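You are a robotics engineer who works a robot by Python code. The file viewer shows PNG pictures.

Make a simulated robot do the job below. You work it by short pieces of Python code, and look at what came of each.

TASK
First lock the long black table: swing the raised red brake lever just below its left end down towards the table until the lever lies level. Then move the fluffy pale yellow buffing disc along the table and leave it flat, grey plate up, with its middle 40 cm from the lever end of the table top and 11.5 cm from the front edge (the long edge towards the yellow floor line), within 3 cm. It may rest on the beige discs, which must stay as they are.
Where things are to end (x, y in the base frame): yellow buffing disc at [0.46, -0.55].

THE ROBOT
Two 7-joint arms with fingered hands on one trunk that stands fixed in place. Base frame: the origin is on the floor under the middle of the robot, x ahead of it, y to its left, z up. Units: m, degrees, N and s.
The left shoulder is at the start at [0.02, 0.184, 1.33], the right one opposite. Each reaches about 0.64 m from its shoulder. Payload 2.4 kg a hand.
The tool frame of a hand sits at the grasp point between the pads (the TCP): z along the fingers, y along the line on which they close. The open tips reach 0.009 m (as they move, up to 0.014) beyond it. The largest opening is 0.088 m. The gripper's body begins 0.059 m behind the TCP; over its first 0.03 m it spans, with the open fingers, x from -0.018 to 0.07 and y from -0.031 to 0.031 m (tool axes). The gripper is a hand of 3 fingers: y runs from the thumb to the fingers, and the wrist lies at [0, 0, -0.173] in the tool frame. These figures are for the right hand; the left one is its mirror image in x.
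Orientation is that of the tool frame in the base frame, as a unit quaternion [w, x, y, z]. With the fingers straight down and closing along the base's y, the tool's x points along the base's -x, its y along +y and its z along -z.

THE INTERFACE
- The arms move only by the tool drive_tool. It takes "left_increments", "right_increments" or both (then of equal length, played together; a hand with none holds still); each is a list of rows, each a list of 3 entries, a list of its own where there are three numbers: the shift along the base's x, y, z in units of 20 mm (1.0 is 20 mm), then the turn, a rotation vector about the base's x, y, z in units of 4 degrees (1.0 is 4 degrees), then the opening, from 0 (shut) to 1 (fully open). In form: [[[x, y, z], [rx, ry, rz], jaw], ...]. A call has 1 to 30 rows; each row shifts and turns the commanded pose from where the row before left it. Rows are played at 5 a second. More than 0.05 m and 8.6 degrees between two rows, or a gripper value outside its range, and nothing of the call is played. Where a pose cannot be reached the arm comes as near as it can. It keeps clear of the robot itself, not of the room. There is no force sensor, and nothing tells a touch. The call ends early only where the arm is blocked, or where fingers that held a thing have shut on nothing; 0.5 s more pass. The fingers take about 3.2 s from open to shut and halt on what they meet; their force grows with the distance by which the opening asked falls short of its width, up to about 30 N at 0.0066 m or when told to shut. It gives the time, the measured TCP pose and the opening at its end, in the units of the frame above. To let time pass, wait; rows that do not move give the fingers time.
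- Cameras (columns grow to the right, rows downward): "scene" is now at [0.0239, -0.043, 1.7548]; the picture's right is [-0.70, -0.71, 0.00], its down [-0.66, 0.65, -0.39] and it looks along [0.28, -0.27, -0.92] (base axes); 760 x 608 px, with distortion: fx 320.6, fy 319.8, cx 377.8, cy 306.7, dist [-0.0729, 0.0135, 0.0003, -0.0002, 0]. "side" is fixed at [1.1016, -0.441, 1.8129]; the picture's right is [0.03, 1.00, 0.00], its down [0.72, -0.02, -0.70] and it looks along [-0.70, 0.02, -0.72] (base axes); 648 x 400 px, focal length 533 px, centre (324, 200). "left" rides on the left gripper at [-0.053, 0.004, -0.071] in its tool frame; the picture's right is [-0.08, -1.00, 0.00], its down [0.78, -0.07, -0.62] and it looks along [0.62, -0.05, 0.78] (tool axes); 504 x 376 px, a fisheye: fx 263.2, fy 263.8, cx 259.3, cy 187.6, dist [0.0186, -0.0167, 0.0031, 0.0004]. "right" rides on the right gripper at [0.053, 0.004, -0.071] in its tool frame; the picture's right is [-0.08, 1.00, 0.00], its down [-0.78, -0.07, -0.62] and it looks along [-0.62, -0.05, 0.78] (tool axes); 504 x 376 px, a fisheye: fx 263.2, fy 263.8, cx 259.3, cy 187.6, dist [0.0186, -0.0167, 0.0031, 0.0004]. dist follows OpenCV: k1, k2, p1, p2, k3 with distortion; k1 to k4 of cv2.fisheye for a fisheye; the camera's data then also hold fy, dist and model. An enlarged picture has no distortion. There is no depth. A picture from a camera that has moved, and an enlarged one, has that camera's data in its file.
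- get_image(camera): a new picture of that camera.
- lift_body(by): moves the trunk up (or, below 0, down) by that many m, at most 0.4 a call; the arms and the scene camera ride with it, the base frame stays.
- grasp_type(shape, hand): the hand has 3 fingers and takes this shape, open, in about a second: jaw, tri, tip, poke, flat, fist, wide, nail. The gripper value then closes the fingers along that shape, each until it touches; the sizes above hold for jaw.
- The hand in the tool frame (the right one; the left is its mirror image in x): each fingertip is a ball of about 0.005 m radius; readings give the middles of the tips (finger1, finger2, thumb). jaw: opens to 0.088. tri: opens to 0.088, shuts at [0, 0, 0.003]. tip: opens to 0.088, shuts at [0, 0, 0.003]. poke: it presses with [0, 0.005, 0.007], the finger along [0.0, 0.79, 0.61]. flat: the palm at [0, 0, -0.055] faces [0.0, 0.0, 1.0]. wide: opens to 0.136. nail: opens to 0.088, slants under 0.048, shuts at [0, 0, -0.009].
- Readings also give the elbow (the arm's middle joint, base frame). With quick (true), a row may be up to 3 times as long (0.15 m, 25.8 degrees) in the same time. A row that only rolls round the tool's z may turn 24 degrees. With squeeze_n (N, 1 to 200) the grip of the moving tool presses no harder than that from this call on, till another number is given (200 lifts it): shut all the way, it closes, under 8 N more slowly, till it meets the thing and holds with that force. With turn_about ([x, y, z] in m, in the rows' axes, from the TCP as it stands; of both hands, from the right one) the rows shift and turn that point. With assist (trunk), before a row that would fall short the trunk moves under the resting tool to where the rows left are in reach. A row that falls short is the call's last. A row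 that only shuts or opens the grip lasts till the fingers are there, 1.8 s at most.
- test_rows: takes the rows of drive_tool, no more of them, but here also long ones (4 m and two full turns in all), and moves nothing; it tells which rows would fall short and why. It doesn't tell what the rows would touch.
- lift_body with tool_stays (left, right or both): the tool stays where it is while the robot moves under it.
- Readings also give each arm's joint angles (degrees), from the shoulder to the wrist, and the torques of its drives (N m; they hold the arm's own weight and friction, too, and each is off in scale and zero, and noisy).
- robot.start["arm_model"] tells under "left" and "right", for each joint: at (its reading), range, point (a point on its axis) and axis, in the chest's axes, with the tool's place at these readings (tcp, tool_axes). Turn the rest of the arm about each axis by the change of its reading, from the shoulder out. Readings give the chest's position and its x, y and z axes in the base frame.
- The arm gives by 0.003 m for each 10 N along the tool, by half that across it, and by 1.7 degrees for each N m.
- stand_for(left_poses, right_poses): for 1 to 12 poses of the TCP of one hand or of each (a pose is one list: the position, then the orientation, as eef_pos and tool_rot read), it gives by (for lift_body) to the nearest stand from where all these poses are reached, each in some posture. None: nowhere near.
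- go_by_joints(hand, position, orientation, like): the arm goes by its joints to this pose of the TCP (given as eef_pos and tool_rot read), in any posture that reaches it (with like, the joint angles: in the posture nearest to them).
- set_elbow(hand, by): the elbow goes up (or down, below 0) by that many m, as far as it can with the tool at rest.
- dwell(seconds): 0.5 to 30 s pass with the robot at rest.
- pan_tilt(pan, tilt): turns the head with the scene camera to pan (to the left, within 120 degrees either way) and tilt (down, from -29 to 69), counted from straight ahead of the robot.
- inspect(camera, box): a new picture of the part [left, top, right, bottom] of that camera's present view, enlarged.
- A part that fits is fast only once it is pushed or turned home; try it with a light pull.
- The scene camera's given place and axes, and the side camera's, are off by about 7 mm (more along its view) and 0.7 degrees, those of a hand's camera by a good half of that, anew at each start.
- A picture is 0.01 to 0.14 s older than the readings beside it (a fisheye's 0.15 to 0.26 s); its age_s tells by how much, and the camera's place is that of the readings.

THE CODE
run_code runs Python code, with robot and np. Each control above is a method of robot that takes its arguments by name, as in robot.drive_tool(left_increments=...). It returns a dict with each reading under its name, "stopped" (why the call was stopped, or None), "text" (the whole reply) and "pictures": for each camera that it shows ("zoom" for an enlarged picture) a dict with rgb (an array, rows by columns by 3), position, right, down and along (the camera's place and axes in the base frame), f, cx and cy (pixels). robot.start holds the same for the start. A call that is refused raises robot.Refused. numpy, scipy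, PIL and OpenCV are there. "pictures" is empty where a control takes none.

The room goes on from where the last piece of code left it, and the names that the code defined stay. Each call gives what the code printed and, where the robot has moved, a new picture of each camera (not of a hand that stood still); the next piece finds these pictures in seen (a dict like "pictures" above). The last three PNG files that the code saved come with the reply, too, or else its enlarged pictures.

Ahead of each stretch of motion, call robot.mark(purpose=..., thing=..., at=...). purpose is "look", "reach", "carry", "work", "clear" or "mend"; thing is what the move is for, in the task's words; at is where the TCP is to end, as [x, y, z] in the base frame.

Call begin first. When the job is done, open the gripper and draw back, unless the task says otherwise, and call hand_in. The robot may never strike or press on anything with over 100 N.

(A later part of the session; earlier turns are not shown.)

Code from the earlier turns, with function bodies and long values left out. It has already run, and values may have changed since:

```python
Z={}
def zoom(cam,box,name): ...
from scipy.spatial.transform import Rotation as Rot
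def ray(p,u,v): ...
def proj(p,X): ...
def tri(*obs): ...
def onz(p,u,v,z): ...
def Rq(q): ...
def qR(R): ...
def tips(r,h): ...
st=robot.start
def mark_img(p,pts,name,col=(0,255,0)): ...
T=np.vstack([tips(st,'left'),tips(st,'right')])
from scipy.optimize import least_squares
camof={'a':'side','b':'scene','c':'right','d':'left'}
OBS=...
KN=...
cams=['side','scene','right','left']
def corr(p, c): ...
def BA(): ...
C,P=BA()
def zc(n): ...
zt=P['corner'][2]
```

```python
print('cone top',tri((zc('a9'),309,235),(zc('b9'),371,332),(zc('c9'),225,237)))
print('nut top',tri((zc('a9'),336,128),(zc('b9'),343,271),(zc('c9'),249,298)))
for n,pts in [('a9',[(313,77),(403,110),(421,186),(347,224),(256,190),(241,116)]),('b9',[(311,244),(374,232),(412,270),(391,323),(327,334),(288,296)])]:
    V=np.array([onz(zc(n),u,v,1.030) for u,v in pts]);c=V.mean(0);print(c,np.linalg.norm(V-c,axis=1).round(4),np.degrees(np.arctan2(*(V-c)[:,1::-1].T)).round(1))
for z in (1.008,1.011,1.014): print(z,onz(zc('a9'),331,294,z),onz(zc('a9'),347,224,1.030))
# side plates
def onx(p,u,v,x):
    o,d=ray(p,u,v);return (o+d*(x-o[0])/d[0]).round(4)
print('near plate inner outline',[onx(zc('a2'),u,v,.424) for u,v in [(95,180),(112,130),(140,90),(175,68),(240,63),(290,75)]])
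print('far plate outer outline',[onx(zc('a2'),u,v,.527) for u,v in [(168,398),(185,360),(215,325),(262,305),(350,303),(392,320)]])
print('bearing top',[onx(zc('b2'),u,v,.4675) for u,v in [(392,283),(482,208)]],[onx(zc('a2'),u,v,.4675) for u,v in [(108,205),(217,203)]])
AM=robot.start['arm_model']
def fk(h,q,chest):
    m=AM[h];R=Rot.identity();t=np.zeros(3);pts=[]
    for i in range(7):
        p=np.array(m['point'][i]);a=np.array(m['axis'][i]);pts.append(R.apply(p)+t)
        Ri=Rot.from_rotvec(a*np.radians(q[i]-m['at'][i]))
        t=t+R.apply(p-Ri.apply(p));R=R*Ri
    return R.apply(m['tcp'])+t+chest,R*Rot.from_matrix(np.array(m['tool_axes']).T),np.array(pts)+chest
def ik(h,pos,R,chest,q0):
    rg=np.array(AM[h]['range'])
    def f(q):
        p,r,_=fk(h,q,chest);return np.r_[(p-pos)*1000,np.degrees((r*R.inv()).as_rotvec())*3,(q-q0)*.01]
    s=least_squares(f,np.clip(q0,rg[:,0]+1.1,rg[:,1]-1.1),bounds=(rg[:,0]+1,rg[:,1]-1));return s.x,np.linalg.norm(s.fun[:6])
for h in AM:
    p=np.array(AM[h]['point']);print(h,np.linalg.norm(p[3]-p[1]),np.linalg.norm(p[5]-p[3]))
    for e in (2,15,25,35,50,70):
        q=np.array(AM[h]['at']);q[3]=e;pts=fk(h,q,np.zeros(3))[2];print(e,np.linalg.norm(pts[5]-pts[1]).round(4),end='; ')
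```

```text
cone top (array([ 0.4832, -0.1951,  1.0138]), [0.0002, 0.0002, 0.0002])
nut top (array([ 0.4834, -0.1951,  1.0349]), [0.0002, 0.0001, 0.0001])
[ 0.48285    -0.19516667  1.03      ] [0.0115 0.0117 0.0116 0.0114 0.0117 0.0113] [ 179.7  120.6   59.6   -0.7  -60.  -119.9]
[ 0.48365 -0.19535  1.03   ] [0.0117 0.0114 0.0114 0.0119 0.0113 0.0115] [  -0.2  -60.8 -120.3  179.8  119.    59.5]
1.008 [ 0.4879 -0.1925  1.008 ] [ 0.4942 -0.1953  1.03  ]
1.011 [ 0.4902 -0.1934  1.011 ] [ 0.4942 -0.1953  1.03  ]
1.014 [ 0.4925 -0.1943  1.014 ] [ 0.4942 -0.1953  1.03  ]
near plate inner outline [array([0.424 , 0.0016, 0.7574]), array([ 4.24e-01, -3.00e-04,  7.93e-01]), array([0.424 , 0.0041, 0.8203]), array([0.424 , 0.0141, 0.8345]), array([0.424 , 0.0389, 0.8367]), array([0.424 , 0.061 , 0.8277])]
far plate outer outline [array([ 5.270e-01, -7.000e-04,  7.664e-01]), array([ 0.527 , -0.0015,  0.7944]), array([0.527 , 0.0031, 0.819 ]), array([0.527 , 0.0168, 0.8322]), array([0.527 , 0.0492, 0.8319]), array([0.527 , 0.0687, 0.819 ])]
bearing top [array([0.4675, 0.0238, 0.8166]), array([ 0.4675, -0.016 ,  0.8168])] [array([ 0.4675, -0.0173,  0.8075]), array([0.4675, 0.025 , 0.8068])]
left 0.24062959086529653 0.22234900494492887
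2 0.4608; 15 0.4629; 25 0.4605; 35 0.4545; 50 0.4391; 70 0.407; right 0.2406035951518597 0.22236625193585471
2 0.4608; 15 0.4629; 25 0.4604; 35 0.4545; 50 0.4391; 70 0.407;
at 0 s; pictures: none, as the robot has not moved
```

```python
R0=Rq([0,0,1,0])
def RZ(a):return Rot.from_euler('z',a,degrees=True)
def RY(a):return Rot.from_euler('y',a,degrees=True)
def RX(a):return Rot.from_euler('x',a,degrees=True)
RL=RY(-20)*RX(-12)*RZ(90)*R0
print(RL.as_matrix().T.round(3))
piv=np.array([.4676,.0528,.8141]);ball=P['ball'].copy();rb=np.linalg.norm((ball-piv)[1:]);a0=np.degrees(np.arctan2(-(ball-piv)[1],(ball-piv)[2]));print(rb,a0)
def ballat(a): return piv+rb*np.array([0,-np.sin(np.radians(a)),np.cos(np.radians(a))])
print('shaft',onx(zc('a2'),307.5,170,.4676),onx(zc('a2'),317,115,.4676),onx(zc('a2'),325,82,.4676),onx(zc('a2'),303,188,.4676))
TZ=.007
LP=[np.r_[ballat(a)-RL.apply([0,0,TZ]),qR(RL)].tolist() for a in (a0,30,60,90)]
RR1=RY(-42)*R0;RR2=RZ(-38)*RR1
nut=np.array([.4833,-.1952,1.0245]);dst=np.array([.463,-.549,1.028])
RP=[np.r_[p-R.apply([0,0,TZ]),qR(R)].tolist() for p,R in ((nut,RR1),(dst+[0,0,.04],RR2),(dst,RR2))]
r=robot.stand_for(left_poses=LP,right_poses=RP);print(r['text'])
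for zs in (1.16,1.13,1.10):
    print(zs)
    for h,L in (('left',LP),('right',RP)):
        q=np.array(AM[h]['at'])
        if h=='left': q[6]+=90
        for p in L:
            q,e=ik(h,np.array(p[:3]),Rq(p[3:]),np.array([0,-.001,zs]),q);pts=fk(h,q,np.array([0,0,zs]))[2];print(h,q.round(0),round(e,2),pts[3].round(3),np.linalg.norm(pts[5]-pts[1]).round(3))
```

```text
[[-0.071 -0.978  0.195]
 [-0.94   0.    -0.342]
 [ 0.335 -0.208 -0.919]]
0.07263312981004913 7.3147016000613245
shaft [0.4676 0.0538 0.8282] [0.4676 0.0466 0.8649] [0.4676 0.0433 0.886 ] [0.4676 0.0556 0.8158]
by: None
1.16
left [ 95.  10.  50.  65. 103.  35.  52.] 0.0 [0.259 0.205 1.163] 0.415
left [ 92.   4.  50.  60. 104.  36.  53.] 0.0 [0.26  0.181 1.151] 0.425
left [ 85.  -3.  51.  48. 105.  36.  50.] 0.0 [0.255 0.151 1.122] 0.442
left [ 74. -10.  54.  29. 108.  37.  39.] 0.01 [0.238 0.121 1.08 ] 0.459
right [136.   2.  -0.  97.   1.   3. -93.] 0.0 [ 0.204 -0.194  1.314] 0.343
right [118.  37. -15.  35.  -2. -35. -91.] 0.02 [ 0.197 -0.334  1.225] 0.455
right [113.  38. -12.  37.  -1. -29. -92.] 0.0 [ 0.2   -0.336  1.209] 0.453
1.13
left [ 99.  11.  51.  69. 105.  38.  52.] 0.0 [0.258 0.212 1.153] 0.409
left [ 97.   6.  51.  64. 105.  38.  54.] 0.0 [0.26  0.188 1.142] 0.418
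left [ 91.  -1.  52.  54. 105.  38.  53.] 0.0 [0.259 0.16  1.116] 0.433
left [ 82.  -6.  52.  43. 106.  37.  48.] 0.0 [0.251 0.139 1.082] 0.448
right [141.   2.  -0.  97.   1.  -2. -93.] 0.0 [ 0.191 -0.193  1.299] 0.344
right [119.  37. -14.  29.  -3. -42. -91.] 0.02 [ 0.196 -0.333  1.199] 0.459
right [117.  38. -13.  36.  -3. -34. -91.] 0.0 [ 0.197 -0.335  1.192] 0.454
1.1
left [104.  13.  53.  72. 106.  41.  52.] 0.0 [0.255 0.217 1.141] 0.404
left [101.   7.  53.  67. 106.  41.  54.] 0.0 [0.258 0.194 1.131] 0.413
left [ 96.   1.  53.  59. 106.  41.  54.] 0.0 [0.26  0.166 1.108] 0.426
left [ 89.  -4.  52.  50. 105.  39.  52.] 0.0 [0.257 0.149 1.078] 0.439
right [145.   2.  -1.  96.   1.  -8. -93.] 0.0 [ 0.178 -0.192  1.282] 0.348
right [114.  38.  -9.  14.  -5. -53. -91.] 0.94 [ 0.2   -0.334  1.154] 0.463
right [119.  38. -12.  31.  -6. -40. -90.] 0.01 [ 0.195 -0.335  1.168] 0.457
at 0 s; pictures: scene, side
```

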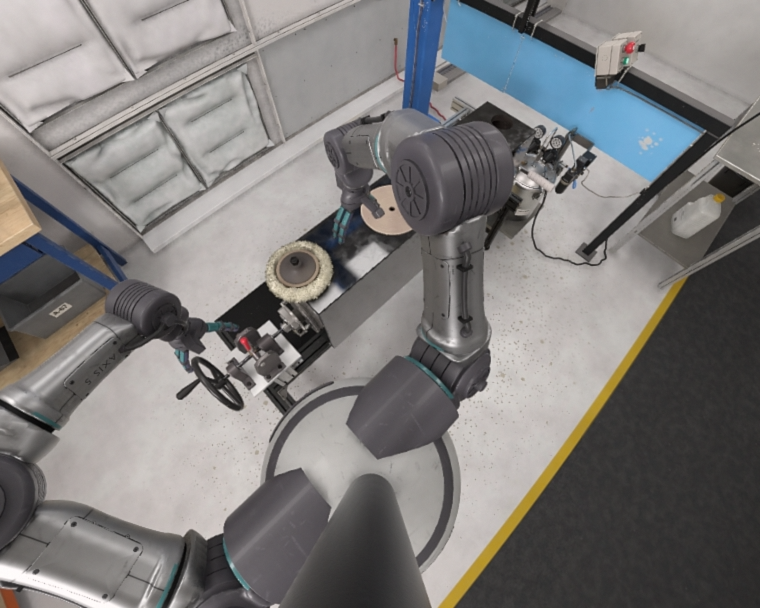

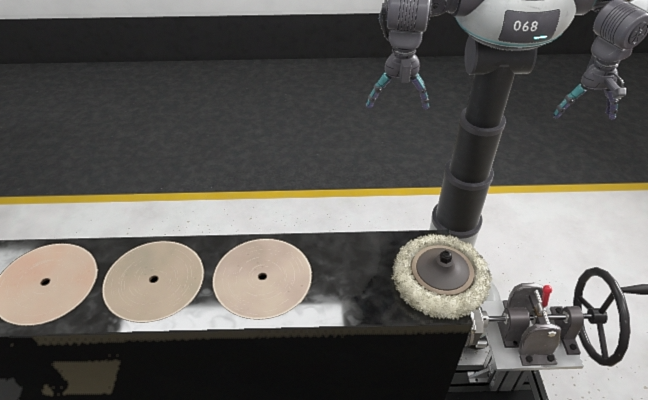

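```python
for t,s in ((20,12),(22,15),(25,15),(25,20),(30,15)):
    R=RY(-t)*RX(-s)*RZ(90)*R0
    LP=[np.r_[ballat(a)-R.apply([0,0,TZ]),qR(R)].tolist() for a in (a0,30,60,90)]
    print('L',t,s,robot.stand_for(left_poses=LP)['text'])
for t in (40,42,44,46,48,50,54,58):
    R1=RY(-t)*R0;R2=RZ(-39)*R1
    RP=[np.r_[p-R.apply([0,0,TZ]),qR(R)].tolist() for p,R in ((nut,R1),(dst+[0,0,.03],R2),(dst,R2))]
    print('R',t,robot.stand_for(right_poses=RP)['text'])
```

```text
L 20 12 by: -0.3
L 22 15 by: -0.3
L 25 15 by: -0.3
L 25 20 by: -0.3
L 30 15 by: -0.3
R 40 by: None
R 42 by: None
R 44 by: None
R 46 by: None
R 48 by: None
R 50 by: -0.2
R 54 by: -0.2
R 58 by: -0.2
at 0 s; pictures: scene, side
```

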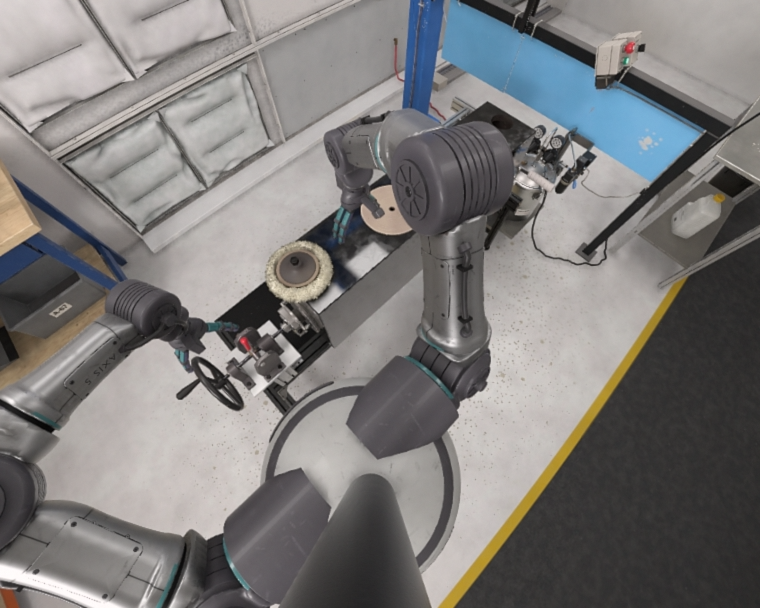

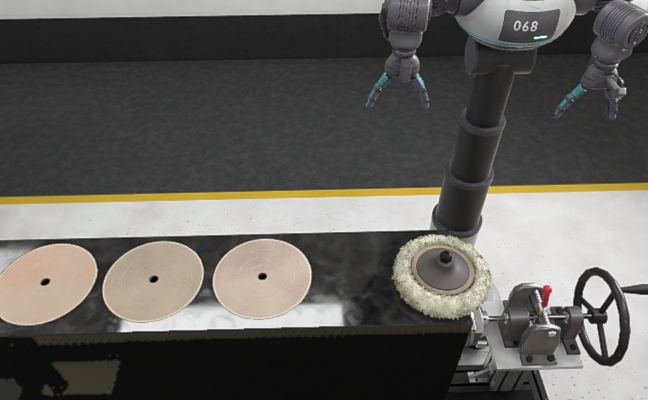

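```python
def pose(r,h): return np.array(r[h+'_eef_pos']),Rq(r[h+'_tool_rot'])
def rows_from(p0,R0_,seq):
    rows=[];p,R=p0,R0_
    for p1,R1,g in seq:
        rows.append([((p1-p)/.02).tolist(),(np.degrees((R1*R.inv()).as_rotvec())/4).tolist(),float(g)]);p,R=p1,R1
    return rows
def seg(p0,Ra,g0,p1,Rb,g1,n,ease=True,via=None):
    out=[];w=(Rb*Ra.inv()).as_rotvec()
    for i in range(1,n+1):
        t=i/n;s=(.35*t+.65*(3*t*t-2*t**3)) if ease else t
        if via is None:p=p0+(p1-p0)*s
        elif len(via)==1:p=(1-s)**2*p0+2*s*(1-s)*via[0]+s*s*p1
        else:p=(1-s)**3*p0+3*s*(1-s)**2*via[0]+3*s*s*(1-s)*via[1]+s**3*p1
        out.append((p,Rot.from_rotvec(w*s)*Ra,g0+(g1-g0)*t))
    return out
up=np.array([0,0,.2])
pl,Rl=pose(st,'left');pr,Rr=pose(st,'right')
for t,s in ((20,12),(22,15),(25,15)):
    R=RY(-t)*RX(-s)*RZ(90)*R0;o=R.apply([0,0,TZ])
    sq=seg(pl,Rl,1,ballat(a0)-o+up,R,.5,16)+[(ballat(a)-o+up,R,.5) for a in np.linspace(15,95,12)]
    print('L',t,s,robot.test_rows(left_increments=rows_from(pl,Rl,sq))['text'])
for t in (40,42,44,46,48,50):
    R1=RY(-t)*R0;R2=RZ(-39)*R1
    g=nut-R1.apply([0,0,TZ])+up;d=dst-R2.apply([0,0,TZ])+up;h=np.array([0,0,.03])
    sq=seg(pr,Rr,1,g,R1,.5,10)+seg(g+h,R1,.5,d+h,R2,.5,16)+[(d,R2,.5)]
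    print('R',t,robot.test_rows(right_increments=rows_from(pr,Rr,sq))['text'])
```

```text
L 20 12 every row is in reach
left fingertips at the last pose, as now bent (base frame): [[0.42, -0.011, 0.993], [0.419, -0.027, 0.996], [0.512, -0.019, 1.028]]
L 22 15 every row is in reach
left fingertips at the last pose, as now bent (base frame): [[0.42, -0.011, 0.991], [0.419, -0.026, 0.995], [0.511, -0.019, 1.03]]
L 25 15 every row is in reach
left fingertips at the last pose, as now bent (base frame): [[0.422, -0.011, 0.989], [0.42, -0.026, 0.992], [0.51, -0.019, 1.032]]
R 40 every row is in reach
right fingertips at the last pose, as now bent (base frame): [[0.487, -0.507, 1.225], [0.497, -0.514, 1.235], [0.429, -0.587, 1.231]]
R 42 every row is in reach
right fingertips at the last pose, as now bent (base frame): [[0.487, -0.507, 1.225], [0.496, -0.514, 1.235], [0.429, -0.587, 1.231]]
R 44 every row is in reach
right fingertips at the last pose, as now bent (base frame): [[0.487, -0.507, 1.224], [0.496, -0.514, 1.235], [0.429, -0.587, 1.23]]
R 46 every row is in reach
right fingertips at the last pose, as now bent (base frame): [[0.487, -0.507, 1.224], [0.496, -0.514, 1.235], [0.429, -0.587, 1.23]]
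R 48 every row is in reach
right fingertips at the last pose, as now bent (base frame): [[0.487, -0.507, 1.224], [0.496, -0.514, 1.236], [0.429, -0.587, 1.23]]
R 50 every row is in reach
right fingertips at the last pose, as now bent (base frame): [[0.488, -0.507, 1.223], [0.496, -0.513, 1.236], [0.429, -0.587, 1.23]]
at 0 s; pictures: scene, side
```

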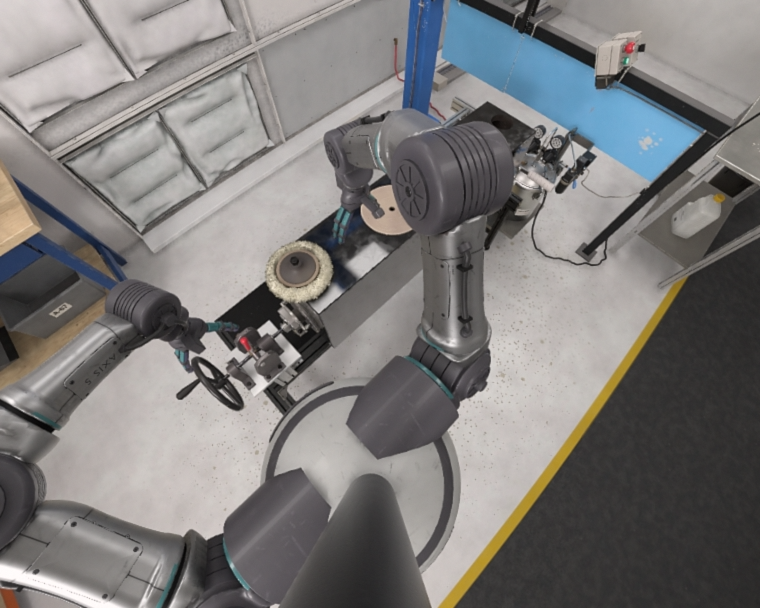

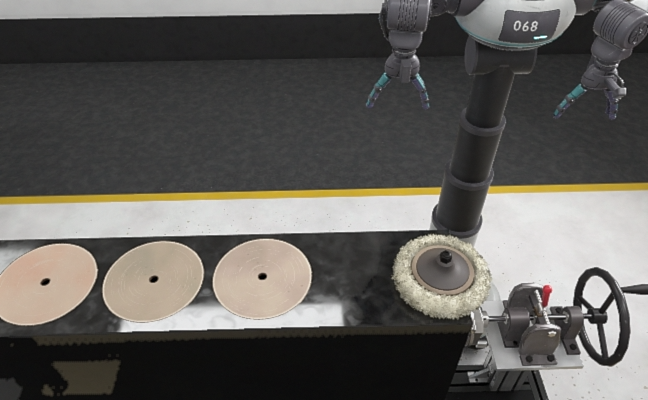

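```python
RL=RY(-22)*RX(-13)*RZ(90)*R0
gL=ball-RL.apply([0,0,TZ])
robot.mark(purpose='reach',thing='red brake lever',at=gL.round(4).tolist())
r=robot.lift_body(by=-0.2);print(r['text'])
pl,Rl=pose(r,'left')
pre=gL-RL.apply([0,0,.035])
sq=seg(pl,Rl,1,pre,RL,.5,17,via=[pre-RL.apply([0,0,.06])])
rows=rows_from(pl,Rl,sq)
t=robot.test_rows(left_increments=rows)['text'];print(t)
if t.startswith('every row') and r['stopped'] is None:
    r=robot.drive_tool(left_increments=rows);print(r['text']);print(pre,qR(RL))
```

```text
time_s: 3.0
left_eef_pos: [0.3204, 0.056, 1.0299]
left_tool_rot: [0.001, -0.001, 1.0, -0.001]
left_gripper_width: 0.088
left_shape: jaw
left_fingertips: [[-0.0079, 0.0487, 0.0031], [0.0078, 0.0485, 0.0035], [-0.0006, -0.0501, 0.0031]]
left_joint angles: [127.9, 19.1, 59.2, 100.5, 124.0, 70.4, -24.4]
left_joint torques: [6.15, -0.32, 1.63, -1.11, -0.11, 0.01, 0.04]
left_elbow: [0.2117, 0.24, 1.2632]
right_eef_pos: [0.3171, -0.2873, 1.0566]
right_tool_rot: [0.0, 0.0, 1.0, 0.0]
right_gripper_width: 0.0877
right_shape: jaw
right_fingertips: [[0.0082, 0.0493, 0.0041], [-0.0079, 0.0494, 0.0038], [0.0006, -0.0497, 0.0028]]
right_joint angles: [159.1, 12.6, -13.2, 102.3, -8.2, -54.5, -102.1]
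right_joint torques: [4.29, -1.23, 0.52, -1.3, -0.03, 0.09, -0.02]
right_elbow: [0.127, -0.2394, 1.3365]
trunk travel left (down, up): [-0.343, 0.487]
chest position: [-0.0001, 0.0008, 1.1308]
chest axes: [[1.0, 0.0, -0.0003], [0.0, 1.0, 0.0001], [0.0003, -0.0001, 1.0]]
head pan, tilt: [-44.6, 67.2]
every row is in reach
left fingertips at the last pose, as now bent (base frame): [[0.409, 0.06, 0.901], [0.408, 0.045, 0.904], [0.5, 0.053, 0.939]]
time_s: 6.7
left_eef_pos: [0.4543, 0.0528, 0.9227]
left_tool_rot: [0.054, -0.675, 0.705, -0.211]
left_gripper_width: 0.0445
left_shape: jaw
left_fingertips: [[-0.0076, 0.0274, 0.0034], [0.0077, 0.0266, 0.0038], [0.0001, -0.0283, 0.003]]
left_joint angles: [114.4, 8.3, 34.5, 81.1, 120.3, 25.5, 51.3]
left_joint torques: [8.52, -0.38, 1.14, -1.81, -0.08, 0.04, 0.03]
left_elbow: [0.2488, 0.2022, 1.2113]
right_eef_pos: [0.3171, -0.2874, 1.0561]
right_tool_rot: [0.0, 0.0, 1.0, 0.0]
right_gripper_width: 0.0877
right_shape: jaw
right_fingertips: [[0.0082, 0.0493, 0.0041], [-0.0079, 0.0494, 0.0038], [0.0006, -0.0497, 0.0028]]
right_joint angles: [159.0, 12.6, -13.2, 102.3, -8.2, -54.4, -102.1]
right_joint torques: [4.25, -1.62, 0.56, -1.32, -0.03, 0.11, -0.04]
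right_elbow: [0.127, -0.2394, 1.3365]
left joints allow a turn about the tool's z of: [230.0, -150.0]
trunk travel left (down, up): [-0.343, 0.487]
chest position: [-0.0001, 0.0007, 1.1309]
chest axes: [[1.0, 0.0, -0.0003], [0.0, 1.0, 0.0002], [0.0003, -0.0002, 1.0]]
head pan, tilt: [-44.6, 67.2]
[0.45238871 0.05300036 0.92408568] [0.05547895863492366, -0.6743797232066279, 0.7049270069651075, -0.2126311099715939]
at 7 s; pictures: scene, right, left, side
```

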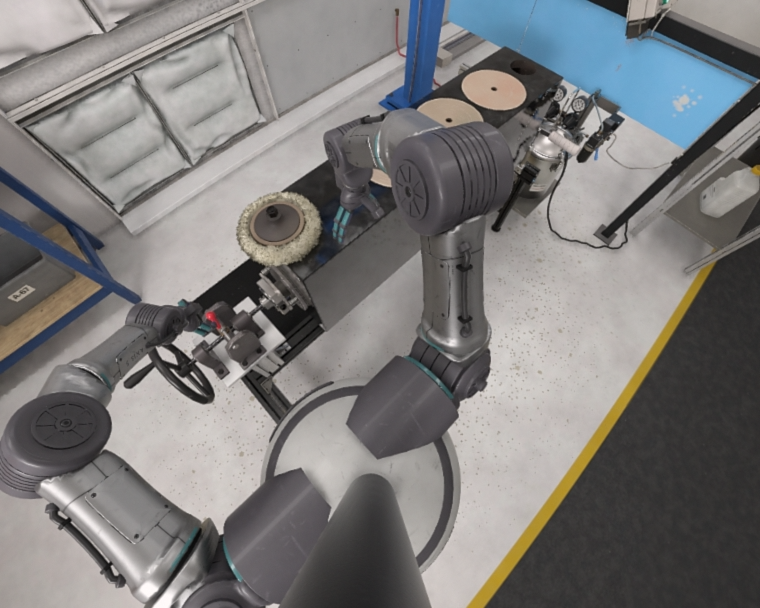

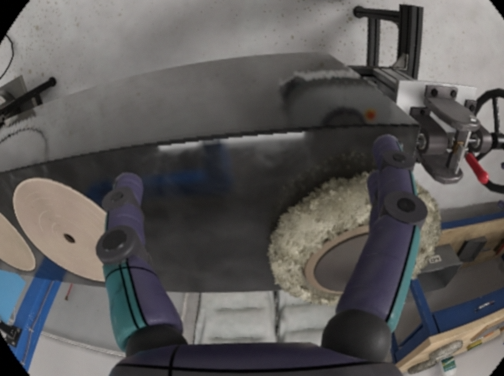

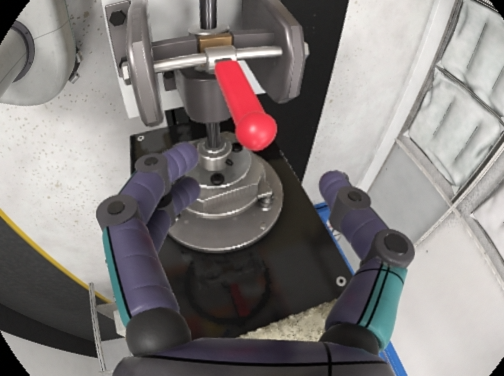

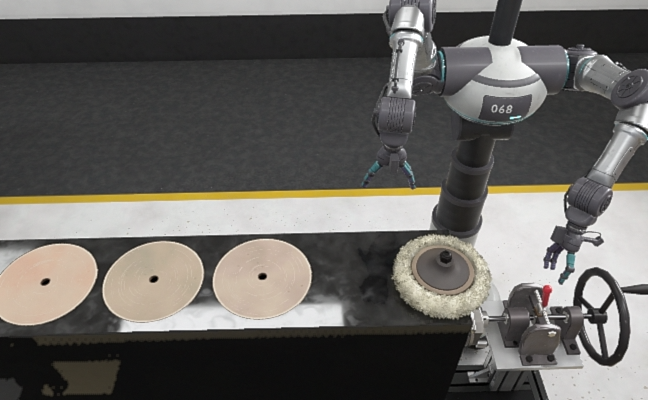

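```python
TL=tips(r,'left');print(TL)
for cam,box,n in [('side',[505,235,605,315],'a10'),('left',[130,10,370,230],'d10'),('scene',[170,285,250,350],'b10')]:
    zoom(cam,box,n); mark_img(zc(n),list(TL)+[ball,piv],n); print([proj(zc(n),t).round(1) for t in list(TL)+[ball,piv]])
```

```text
[[0.4307067  0.05943662 0.90788813]
 [0.43032432 0.04443781 0.91101537]
 [0.48166191 0.05203458 0.93048716]]
a10 (400, 648, 3) {'position': array([ 1.1016, -0.441 ,  1.8129]), 'right': array([0.0324, 0.9995, 0.    ]), 'down': array([ 0.7167, -0.0233, -0.697 ]), 'along': array([-0.6967,  0.0226, -0.717 ]), 'f': 2665.7, 'cx': -831.0, 'cy': -175.0, 'age_s': 0.086}
[array([312.3, 167.8]), array([278.9, 163.5]), array([352.6, 235.6]), array([288.1, 271.5]), array([260.6, 366.5])]
d10 (504, 504, 3) {'position': array([0.4293, 0.1203, 0.9742]), 'right': array([0.9317, 0.0839, 0.3536]), 'down': array([-0.229 , -0.62  ,  0.7504]), 'along': array([ 0.2821, -0.78  , -0.5584]), 'f': 428.6, 'cx': 275.1, 'cy': 402.7, 'age_s': 0.173}
[array([141. , 351.5]), array([151.7, 406.2]), array([388. , 398.8]), array([264.3, 315.7]), array([200.5, 173.7])]
b10 (607, 760, 3) {'position': array([ 0.0239, -0.0431,  1.5551]), 'right': array([-7.024e-01, -7.118e-01,  1.000e-04]), 'down': array([-0.6564,  0.6477, -0.3868]), 'along': array([ 0.2753, -0.2718, -0.9222]), 'f': 2864.3, 'cx': 1915.2, 'cy': 203.9, 'age_s': 0.095}
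[array([379.2, 395.4]), array([427.9, 350.3]), array([239. , 196.7]), array([394.4, 280.9]), array([494.3, 399.5])]
at 7 s; pictures: a10.png, d10.png, b10.png
```

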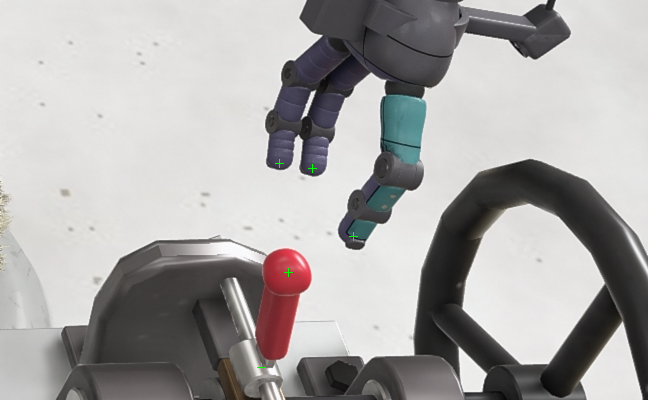

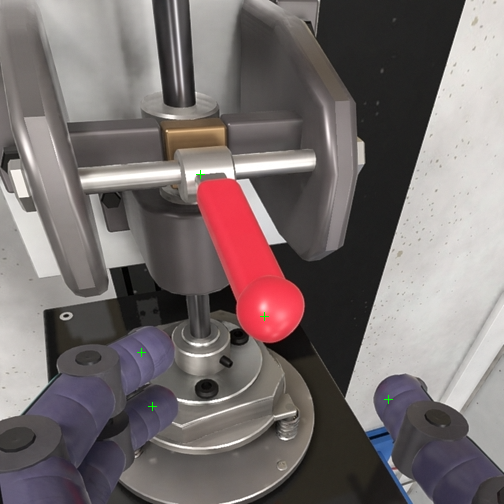

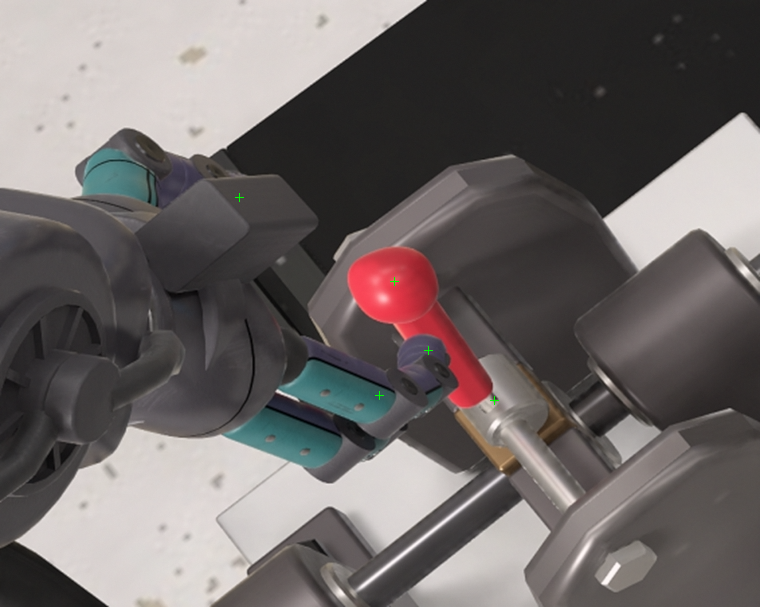

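```python
def brief(r,h):
    print('stopped',r['stopped'],'t',r['time_s'])
    for k in ('eef_pos','tool_rot','gripper_width','fingertips','joint angles','joint torques'): print(' ',k,r[h+'_'+k])
    print('  chest',r['chest position']);print('  tips',tips(r,h).round(4).tolist())
TZL=.002
gL=ball-RL.apply([0,0,TZL])
pl,Rl=pose(r,'left')
pl=(pl+pre)/2
r=robot.drive_tool(left_increments=rows_from(pl,RL,seg(pl,RL,.5,gL,RL,.38,5)));brief(r,'left');print(gL)
if r['stopped'] is None:
    r=robot.drive_tool(left_increments=[[[0,0,0],[0,0,0],0.0]],squeeze_n=15);brief(r,'left')
TL=tips(r,'left')
for cam,box,n in [('side',[505,255,605,335],'a11'),('left',[130,10,370,260],'d11'),('right',[410,90,504,200],'c11')]:
    zoom(cam,box,n); mark_img(zc(n),list(TL)+[ball,piv],n)
```

```text
stopped None t 8.1
  eef_pos [0.466, 0.0447, 0.8867]
  tool_rot [0.054, -0.675, 0.705, -0.212]
  gripper_width 0.0325
  fingertips [[-0.0074, 0.0214, 0.0037], [0.0075, 0.0216, 0.0035], [0.0003, -0.0224, 0.0032]]
  joint angles [105.0, 5.3, 36.0, 70.4, 120.1, 26.0, 48.3]
  joint torques [8.29, 0.57, 0.98, -1.22, -0.12, -0.1, 0.04]
  chest [-0.0001, 0.0008, 1.1308]
  tips [[0.4481, 0.0511, 0.8738], [0.4466, 0.0366, 0.8771], [0.4879, 0.0437, 0.8922]]
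[0.46698893 0.04400232 0.88794887]
stopped None t 9.5
  eef_pos [0.4659, 0.0443, 0.8866]
  tool_rot [0.054, -0.675, 0.705, -0.212]
  gripper_width 0.0138
  fingertips [[-0.0084, 0.0137, 0.0026], [0.008, 0.0115, 0.003], [-0.0004, -0.0108, 0.0033]]
  joint angles [105.0, 5.3, 36.0, 70.4, 120.1, 26.0, 48.3]
  joint torques [8.45, 0.07, 0.78, -1.74, -0.2, 0.2, 0.0]
  chest [-0.0001, 0.0006, 1.1308]
  tips [[0.4548, 0.0519, 0.8774], [0.4556, 0.0358, 0.8813], [0.4772, 0.044, 0.8875]]
a11 (400, 648, 3) {'position': array([ 1.1016, -0.441 ,  1.8129]), 'right': array([0.0324, 0.9995, 0.    ]), 'down': array([ 0.7167, -0.0233, -0.697 ]), 'along': array([-0.6967,  0.0226, -0.717 ]), 'f': 2665.7, 'cx': -831.0, 'cy': -275.0, 'age_s': 0.106}
d11 (504, 504, 3) {'position': array([0.4417, 0.1118, 0.9377]), 'right': array([0.9324, 0.0843, 0.3515]), 'down': array([-0.2268, -0.6208,  0.7505]), 'along': array([ 0.2815, -0.7794, -0.5598]), 'f': 424.8, 'cx': 274.9, 'cy': 373.8, 'age_s': 0.16}
c11 (504, 504, 3) {'position': array([ 0.2642, -0.2822,  1.1281]), 'right': array([8.640e-02, 9.963e-01, 6.000e-04]), 'down': array([ 0.7809, -0.0681,  0.6209]), 'along': array([ 0.6186, -0.0532, -0.7839]), 'f': 637.6, 'cx': -409.2, 'cy': 412.1, 'age_s': 0.18}
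at 10 s; pictures: scene, left, side, a11.png, d11.png, c11.png
```

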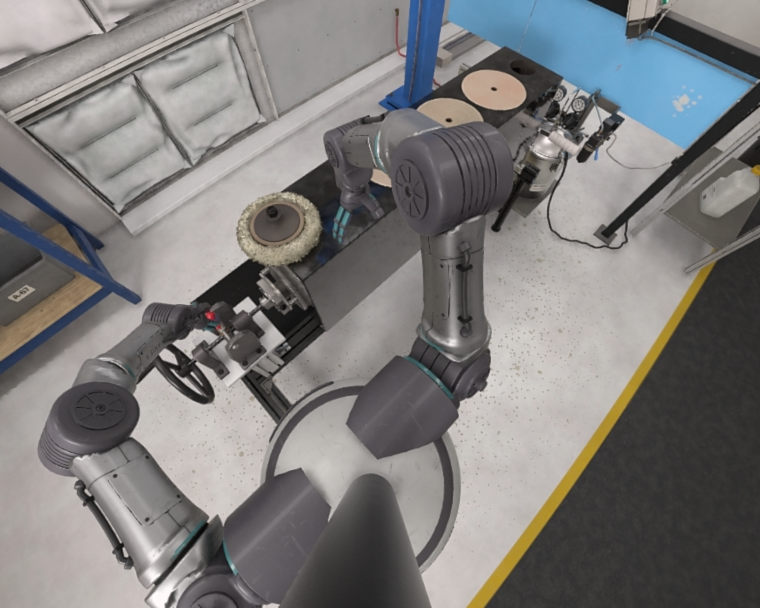

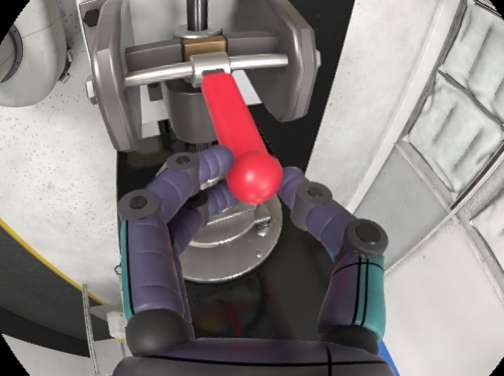

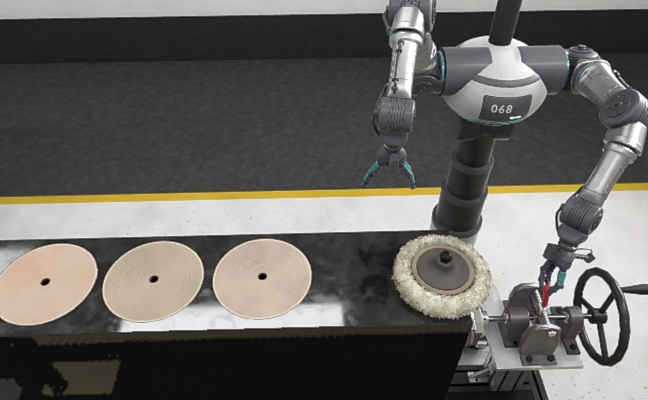

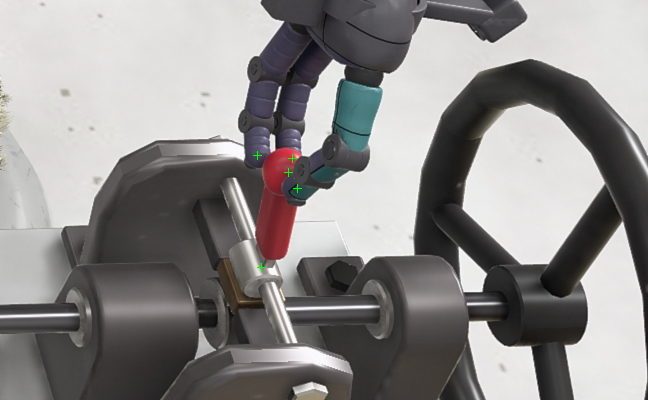

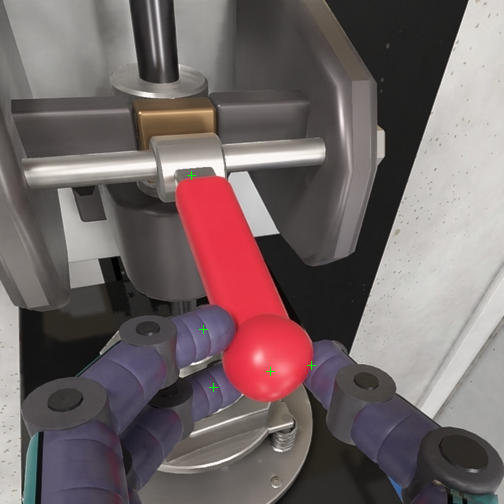

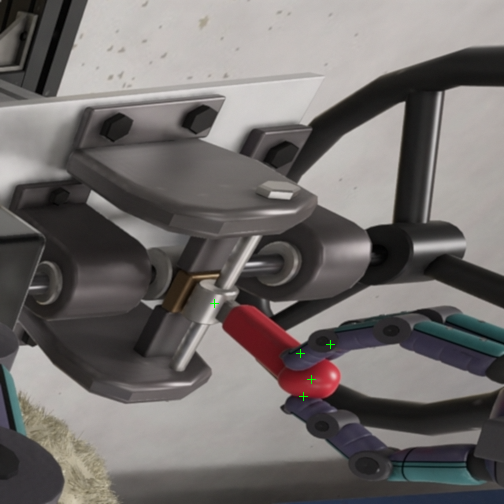

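```python
pl,Rl=pose(r,'left')
bt=RL.inv().apply(ball-pl);print('ball in tool',bt)
RL2=RY(-22)*RX(-7)*RZ(90)*R0
n=16;sq=[];aE=88
for i in range(1,n+1):
    t=i/n;s=.35*t+.65*(3*t*t-2*t**3)
    R=RY(-22)*RX(-13+6*s)*RZ(90)*R0
    sq.append((ballat(a0+(aE-a0)*s)-R.apply(bt),R,0.0))
rows=rows_from(pl,RL,sq)
t=robot.test_rows(left_increments=rows)['text'];print(t)
if t.startswith('every row'):
    robot.mark(purpose='work',thing='red brake lever',at=sq[-1][0].round(4).tolist())
    r=robot.drive_tool(left_increments=rows);brief(r,'left');print(sq[-1][0])
    TL=tips(r,'left')
    for cam,box,n in [('side',[470,275,570,350],'a12'),('left',[110,0,390,260],'d12'),('scene',[195,290,275,360],'b12')]:
        zoom(cam,box,n); mark_img(zc(n),list(TL)+[ballat(90),piv],n)
```

```text
ball in tool [ 0.00047963 -0.00151493  0.00124584]
every row is in reach
left fingertips at the last pose, as now bent (base frame): [[0.455, -0.012, 0.81], [0.456, -0.027, 0.812], [0.478, -0.02, 0.82]]
stopped None t 13.0
  eef_pos [0.4689, -0.0198, 0.8199]
  tool_rot [0.094, -0.683, 0.702, -0.179]
  gripper_width 0.0103
  fingertips [[-0.008, 0.0058, 0.0013], [0.0088, 0.0034, -0.0003], [-0.0002, -0.0076, 0.001]]
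  joint angles [85.8, -13.8, 34.3, 40.0, 119.3, 34.0, 50.8]
  joint torques [3.16, -0.82, -0.22, 1.48, 0.47, 1.77, -0.01]
  chest [0.0017, -0.0, 1.1301]
  tips [[0.4644, -0.012, 0.8156], [0.4652, -0.0285, 0.8199], [0.4763, -0.0197, 0.8218]]
[ 0.46575406 -0.019161    0.81715967]
a12 (400, 648, 3) {'position': array([ 1.1016, -0.441 ,  1.8129]), 'right': array([0.0324, 0.9995, 0.    ]), 'down': array([ 0.7167, -0.0233, -0.697 ]), 'along': array([-0.6967,  0.0226, -0.717 ]), 'f': 2843.4, 'cx': -721.3, 'cy': -400.0, 'age_s': 0.09}
d12 (504, 504, 3) {'position': array([0.4429, 0.041 , 0.8778]), 'right': array([0.9269, 0.0784, 0.3673]), 'down': array([-0.2116, -0.6991,  0.683 ]), 'along': array([ 0.3103, -0.7107, -0.6314]), 'f': 345.0, 'cx': 273.3, 'cy': 368.8, 'age_s': 0.178}
b12 (607, 760, 3) {'position': array([ 0.0258, -0.0439,  1.555 ]), 'right': array([-7.024e-01, -7.118e-01,  5.000e-04]), 'down': array([-0.6569,  0.6479, -0.3857]), 'along': array([ 0.2742, -0.2712, -0.9226]), 'f': 2701.6, 'cx': 1605.9, 'cy': 145.0, 'age_s': 0.1}
at 13 s; pictures: scene, left, side, a12.png, d12.png, b12.png
```

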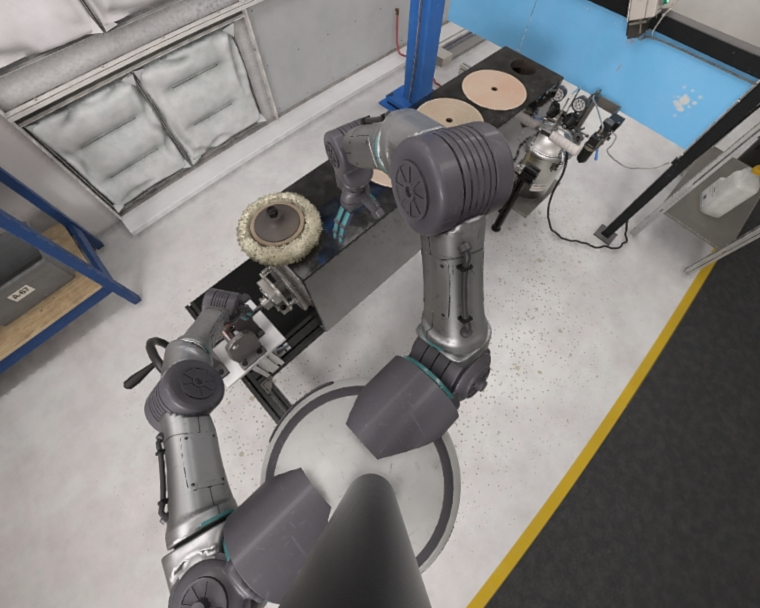

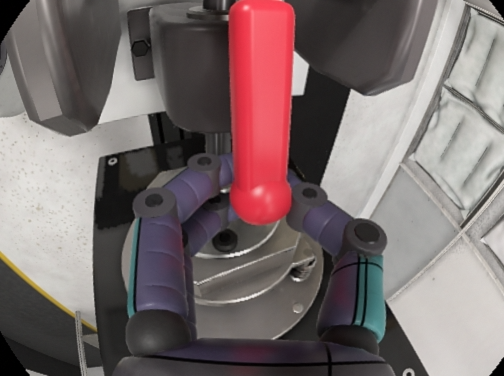

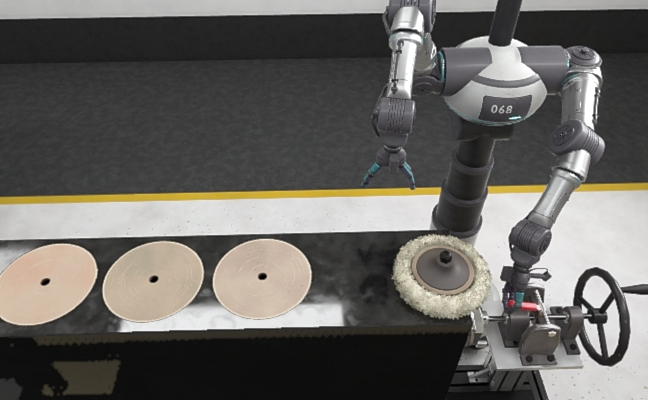

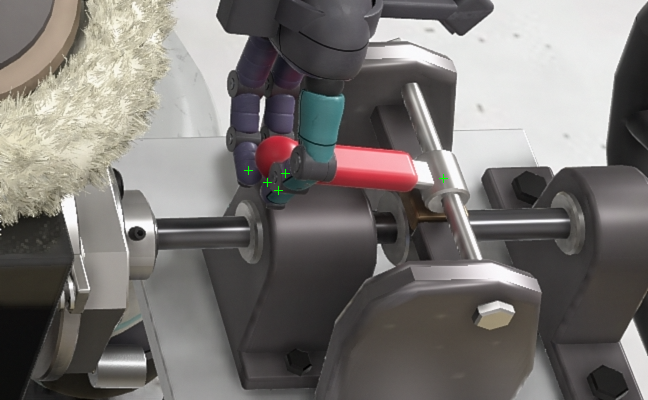

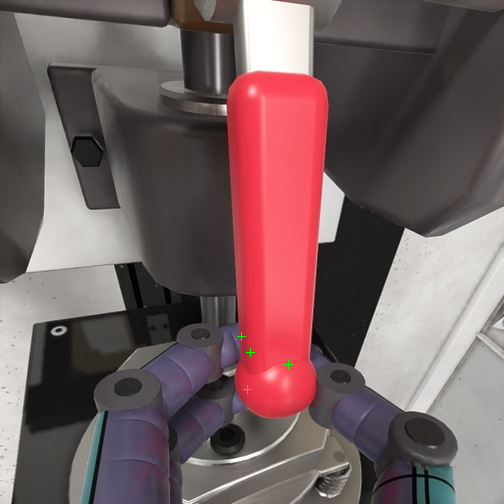

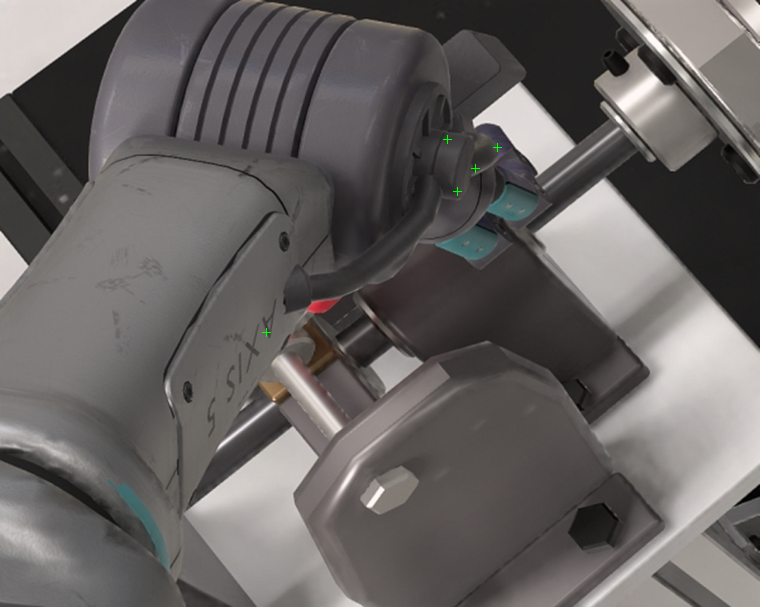

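```python
b=onx(zc('a12'),279,157,.4676);print('ball',b,np.degrees(np.arctan2(-(b-piv)[1],(b-piv)[2])),np.linalg.norm(b-piv))
s1=onx(zc('a12'),412,172,.4676);s2=onx(zc('a12'),342,163.5,.4676);print(s1,s2,np.degrees(np.arctan2(-(b-s1)[1],(b-s1)[2])))
def jac(h,q):
    J=[];
    for i in range(7):
        d=np.zeros(7);d[i]=.01;J.append((fk(h,q+d,np.zeros(3))[0]-fk(h,q-d,np.zeros(3))[0])/np.radians(.02))
    return np.array(J)
def gfeat(h,q):
    F=[]
    for i in range(7):
        d=np.zeros(7);d[i]=.01
        a=fk(h,q+d,np.zeros(3));b=fk(h,q-d,np.zeros(3))
        F.append(np.array([a[2][3][2]-b[2][3][2],a[2][5][2]-b[2][5][2],a[0][2]-b[0][2]])/np.radians(.02))
    return np.array(F)
D=[([127.9,19.1,59.1,100.6,124.0,70.3,-24.3],[6.54,0.06,2.28,-1.45,-0.06,0.05,-0.02]),([114.4,8.3,34.5,81.1,120.3,25.5,51.3],[8.52,-0.38,1.14,-1.81,-0.08,0.04,0.03]),([105.0,5.3,36.0,70.4,120.1,26.0,48.3],[8.29,0.57,0.98,-1.22,-0.12,-0.1,0.04])]
A=np.vstack([gfeat('left',np.array(q)) for q,_ in D]);y=np.concatenate([t for _,t in D]);gw=np.linalg.lstsq(A,y,rcond=None)[0];print(gw,(A@gw-y).round(2))
def force(r,h):
    q=np.array(r[h+'_joint angles']);d=gfeat(h,q)@gw-np.array(r[h+'_joint torques']);J=jac(h,q);w=np.array([1,1,1.5,1.5,4,4,4])
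    F=np.linalg.lstsq(J*w[:,None],d*w,rcond=None)[0];return F.round(1),(J@F-d).round(2)
print('force on hand',force(r,'left'))
for cam,box,n in [('side',[495,288,545,322],'a13'),('left',[180,110,330,260],'d13'),('right',[405,105,480,190],'c13')]:
    zoom(cam,box,n); mark_img(zc(n),list(TL)+[ballat(90),piv],n)
```

```text
ball [ 0.4676 -0.0195  0.8329] 75.42429922457882 0.07470428367905015
[0.4676 0.0386 0.8192] [0.4676 0.0077 0.8269] 76.73200009674581
[20.52441926  8.93719602  0.37557313] [ 0.21 -0.05 -0.06  0.28  0.06 -0.05  0.02 -0.41  0.57  0.45  0.57  0.08
 -0.07 -0.03  0.17 -0.36  0.58  0.02  0.12  0.07 -0.04]
force on hand (array([ 9.3, -4.5,  4.5]), array([-0.2 , -0.86, -0.28, -0.41, -0.02,  0.06, -0.01]))
a13 (400, 648, 3) {'position': array([ 1.1016, -0.441 ,  1.8129]), 'right': array([0.0324, 0.9995, 0.    ]), 'down': array([ 0.7167, -0.0233, -0.697 ]), 'along': array([-0.6967,  0.0226, -0.717 ]), 'f': 6272.2, 'cx': -1981.9, 'cy': -1035.3, 'age_s': 0.09}
d13 (504, 504, 3) {'position': array([0.4429, 0.041 , 0.8778]), 'right': array([0.9269, 0.0784, 0.3673]), 'down': array([-0.2116, -0.6991,  0.683 ]), 'along': array([ 0.3103, -0.7107, -0.6314]), 'f': 837.1, 'cx': 267.0, 'cy': 261.0, 'age_s': 0.178}
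c13 (504, 504, 3) {'position': array([ 0.2654, -0.2832,  1.1266]), 'right': array([8.650e-02, 9.963e-01, 2.000e-04]), 'down': array([ 0.7815, -0.068 ,  0.6202]), 'along': array([ 0.6178, -0.0536, -0.7845]), 'f': 931.5, 'cx': -572.9, 'cy': 447.4, 'age_s': 0.197}
at 13 s; pictures: a13.png, d13.png, c13.png
```

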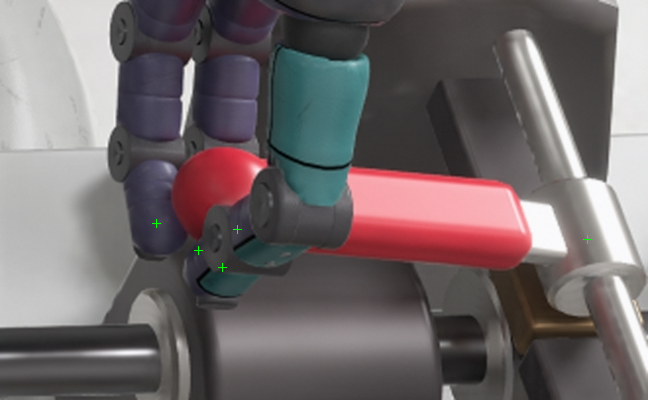

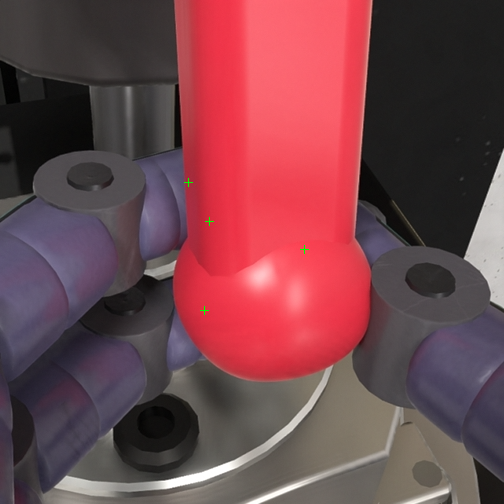

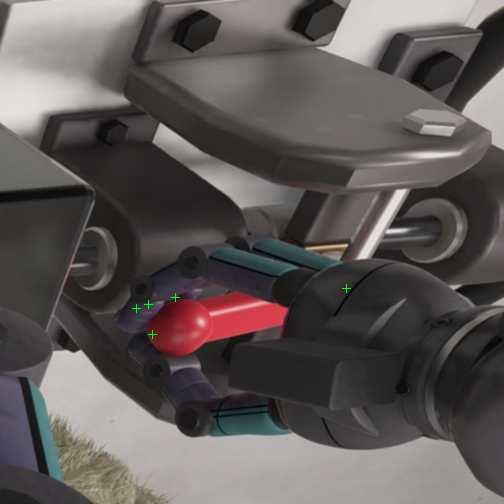

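```python
cmdL=sq[-1][0].copy()
top=np.array([.4690,-.0205,.858])
robot.mark(purpose='mend',thing='red brake lever',at=top.tolist())
sq=[(cmdL,RL2,.38)]+seg(cmdL,RL2,.38,top,RL2,.38,5,via=[cmdL+[0,0,.03]])
sq[-1]=(sq[-1][0],RL2,.3);sq.append((top,RL2,0.0))
r=robot.drive_tool(left_increments=rows_from(cmdL,RL2,sq));brief(r,'left');cmdL=top.copy()
print('force on hand',force(r,'left'))
TL=tips(r,'left')
for cam,box,n in [('side',[490,275,555,322],'a14'),('left',[150,50,360,260],'d14'),('right',[405,105,480,190],'c14')]:
    zoom(cam,box,n); mark_img(zc(n),list(TL)+[ballat(90),piv],n)
```

```text
stopped None t 17.1
  eef_pos [0.4701, -0.0201, 0.8594]
  tool_rot [0.094, -0.683, 0.703, -0.177]
  gripper_width 0.0001
  fingertips [[-0.0075, -0.0007, 0.0027], [0.0084, 0.0013, 0.0018], [-0.0002, -0.0003, 0.0006]]
  joint angles [94.7, -11.9, 35.9, 48.7, 119.7, 36.0, 53.5]
  joint torques [8.3, 0.1, 0.83, -1.72, -0.13, -0.01, 0.03]
  chest [0.0008, -0.0001, 1.1301]
  tips [[0.4721, -0.013, 0.8564], [0.4691, -0.0286, 0.8582], [0.4706, -0.02, 0.8589]]
force on hand (array([-1.2, -0.3,  0.9]), array([-0.  , -0.5 , -0.14, -0.13, -0.03,  0.03,  0.03]))
a14 (400, 648, 3) {'position': array([ 1.1016, -0.441 ,  1.8129]), 'right': array([0.0324, 0.9995, 0.    ]), 'down': array([ 0.7167, -0.0233, -0.697 ]), 'along': array([-0.6967,  0.0226, -0.717 ]), 'f': 4537.4, 'cx': -1365.4, 'cy': -638.3, 'age_s': 0.089}
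d14 (504, 504, 3) {'position': array([0.442 , 0.0404, 0.9176]), 'right': array([0.9272, 0.0807, 0.3657]), 'down': array([-0.2081, -0.7009,  0.6822]), 'along': array([ 0.3114, -0.7087, -0.6331]), 'f': 541.9, 'cx': 263.4, 'cy': 336.5, 'age_s': 0.176}
c14 (504, 504, 3) {'position': array([ 0.2648, -0.2814,  1.1268]), 'right': array([0.0872, 0.9962, 0.0018]), 'down': array([ 0.7801, -0.0694,  0.6219]), 'along': array([ 0.6196, -0.0528, -0.7832]), 'f': 931.5, 'cx': -572.9, 'cy': 447.4, 'age_s': 0.196}
at 17 s; pictures: scene, left, side, a14.png, d14.png, c14.png
```

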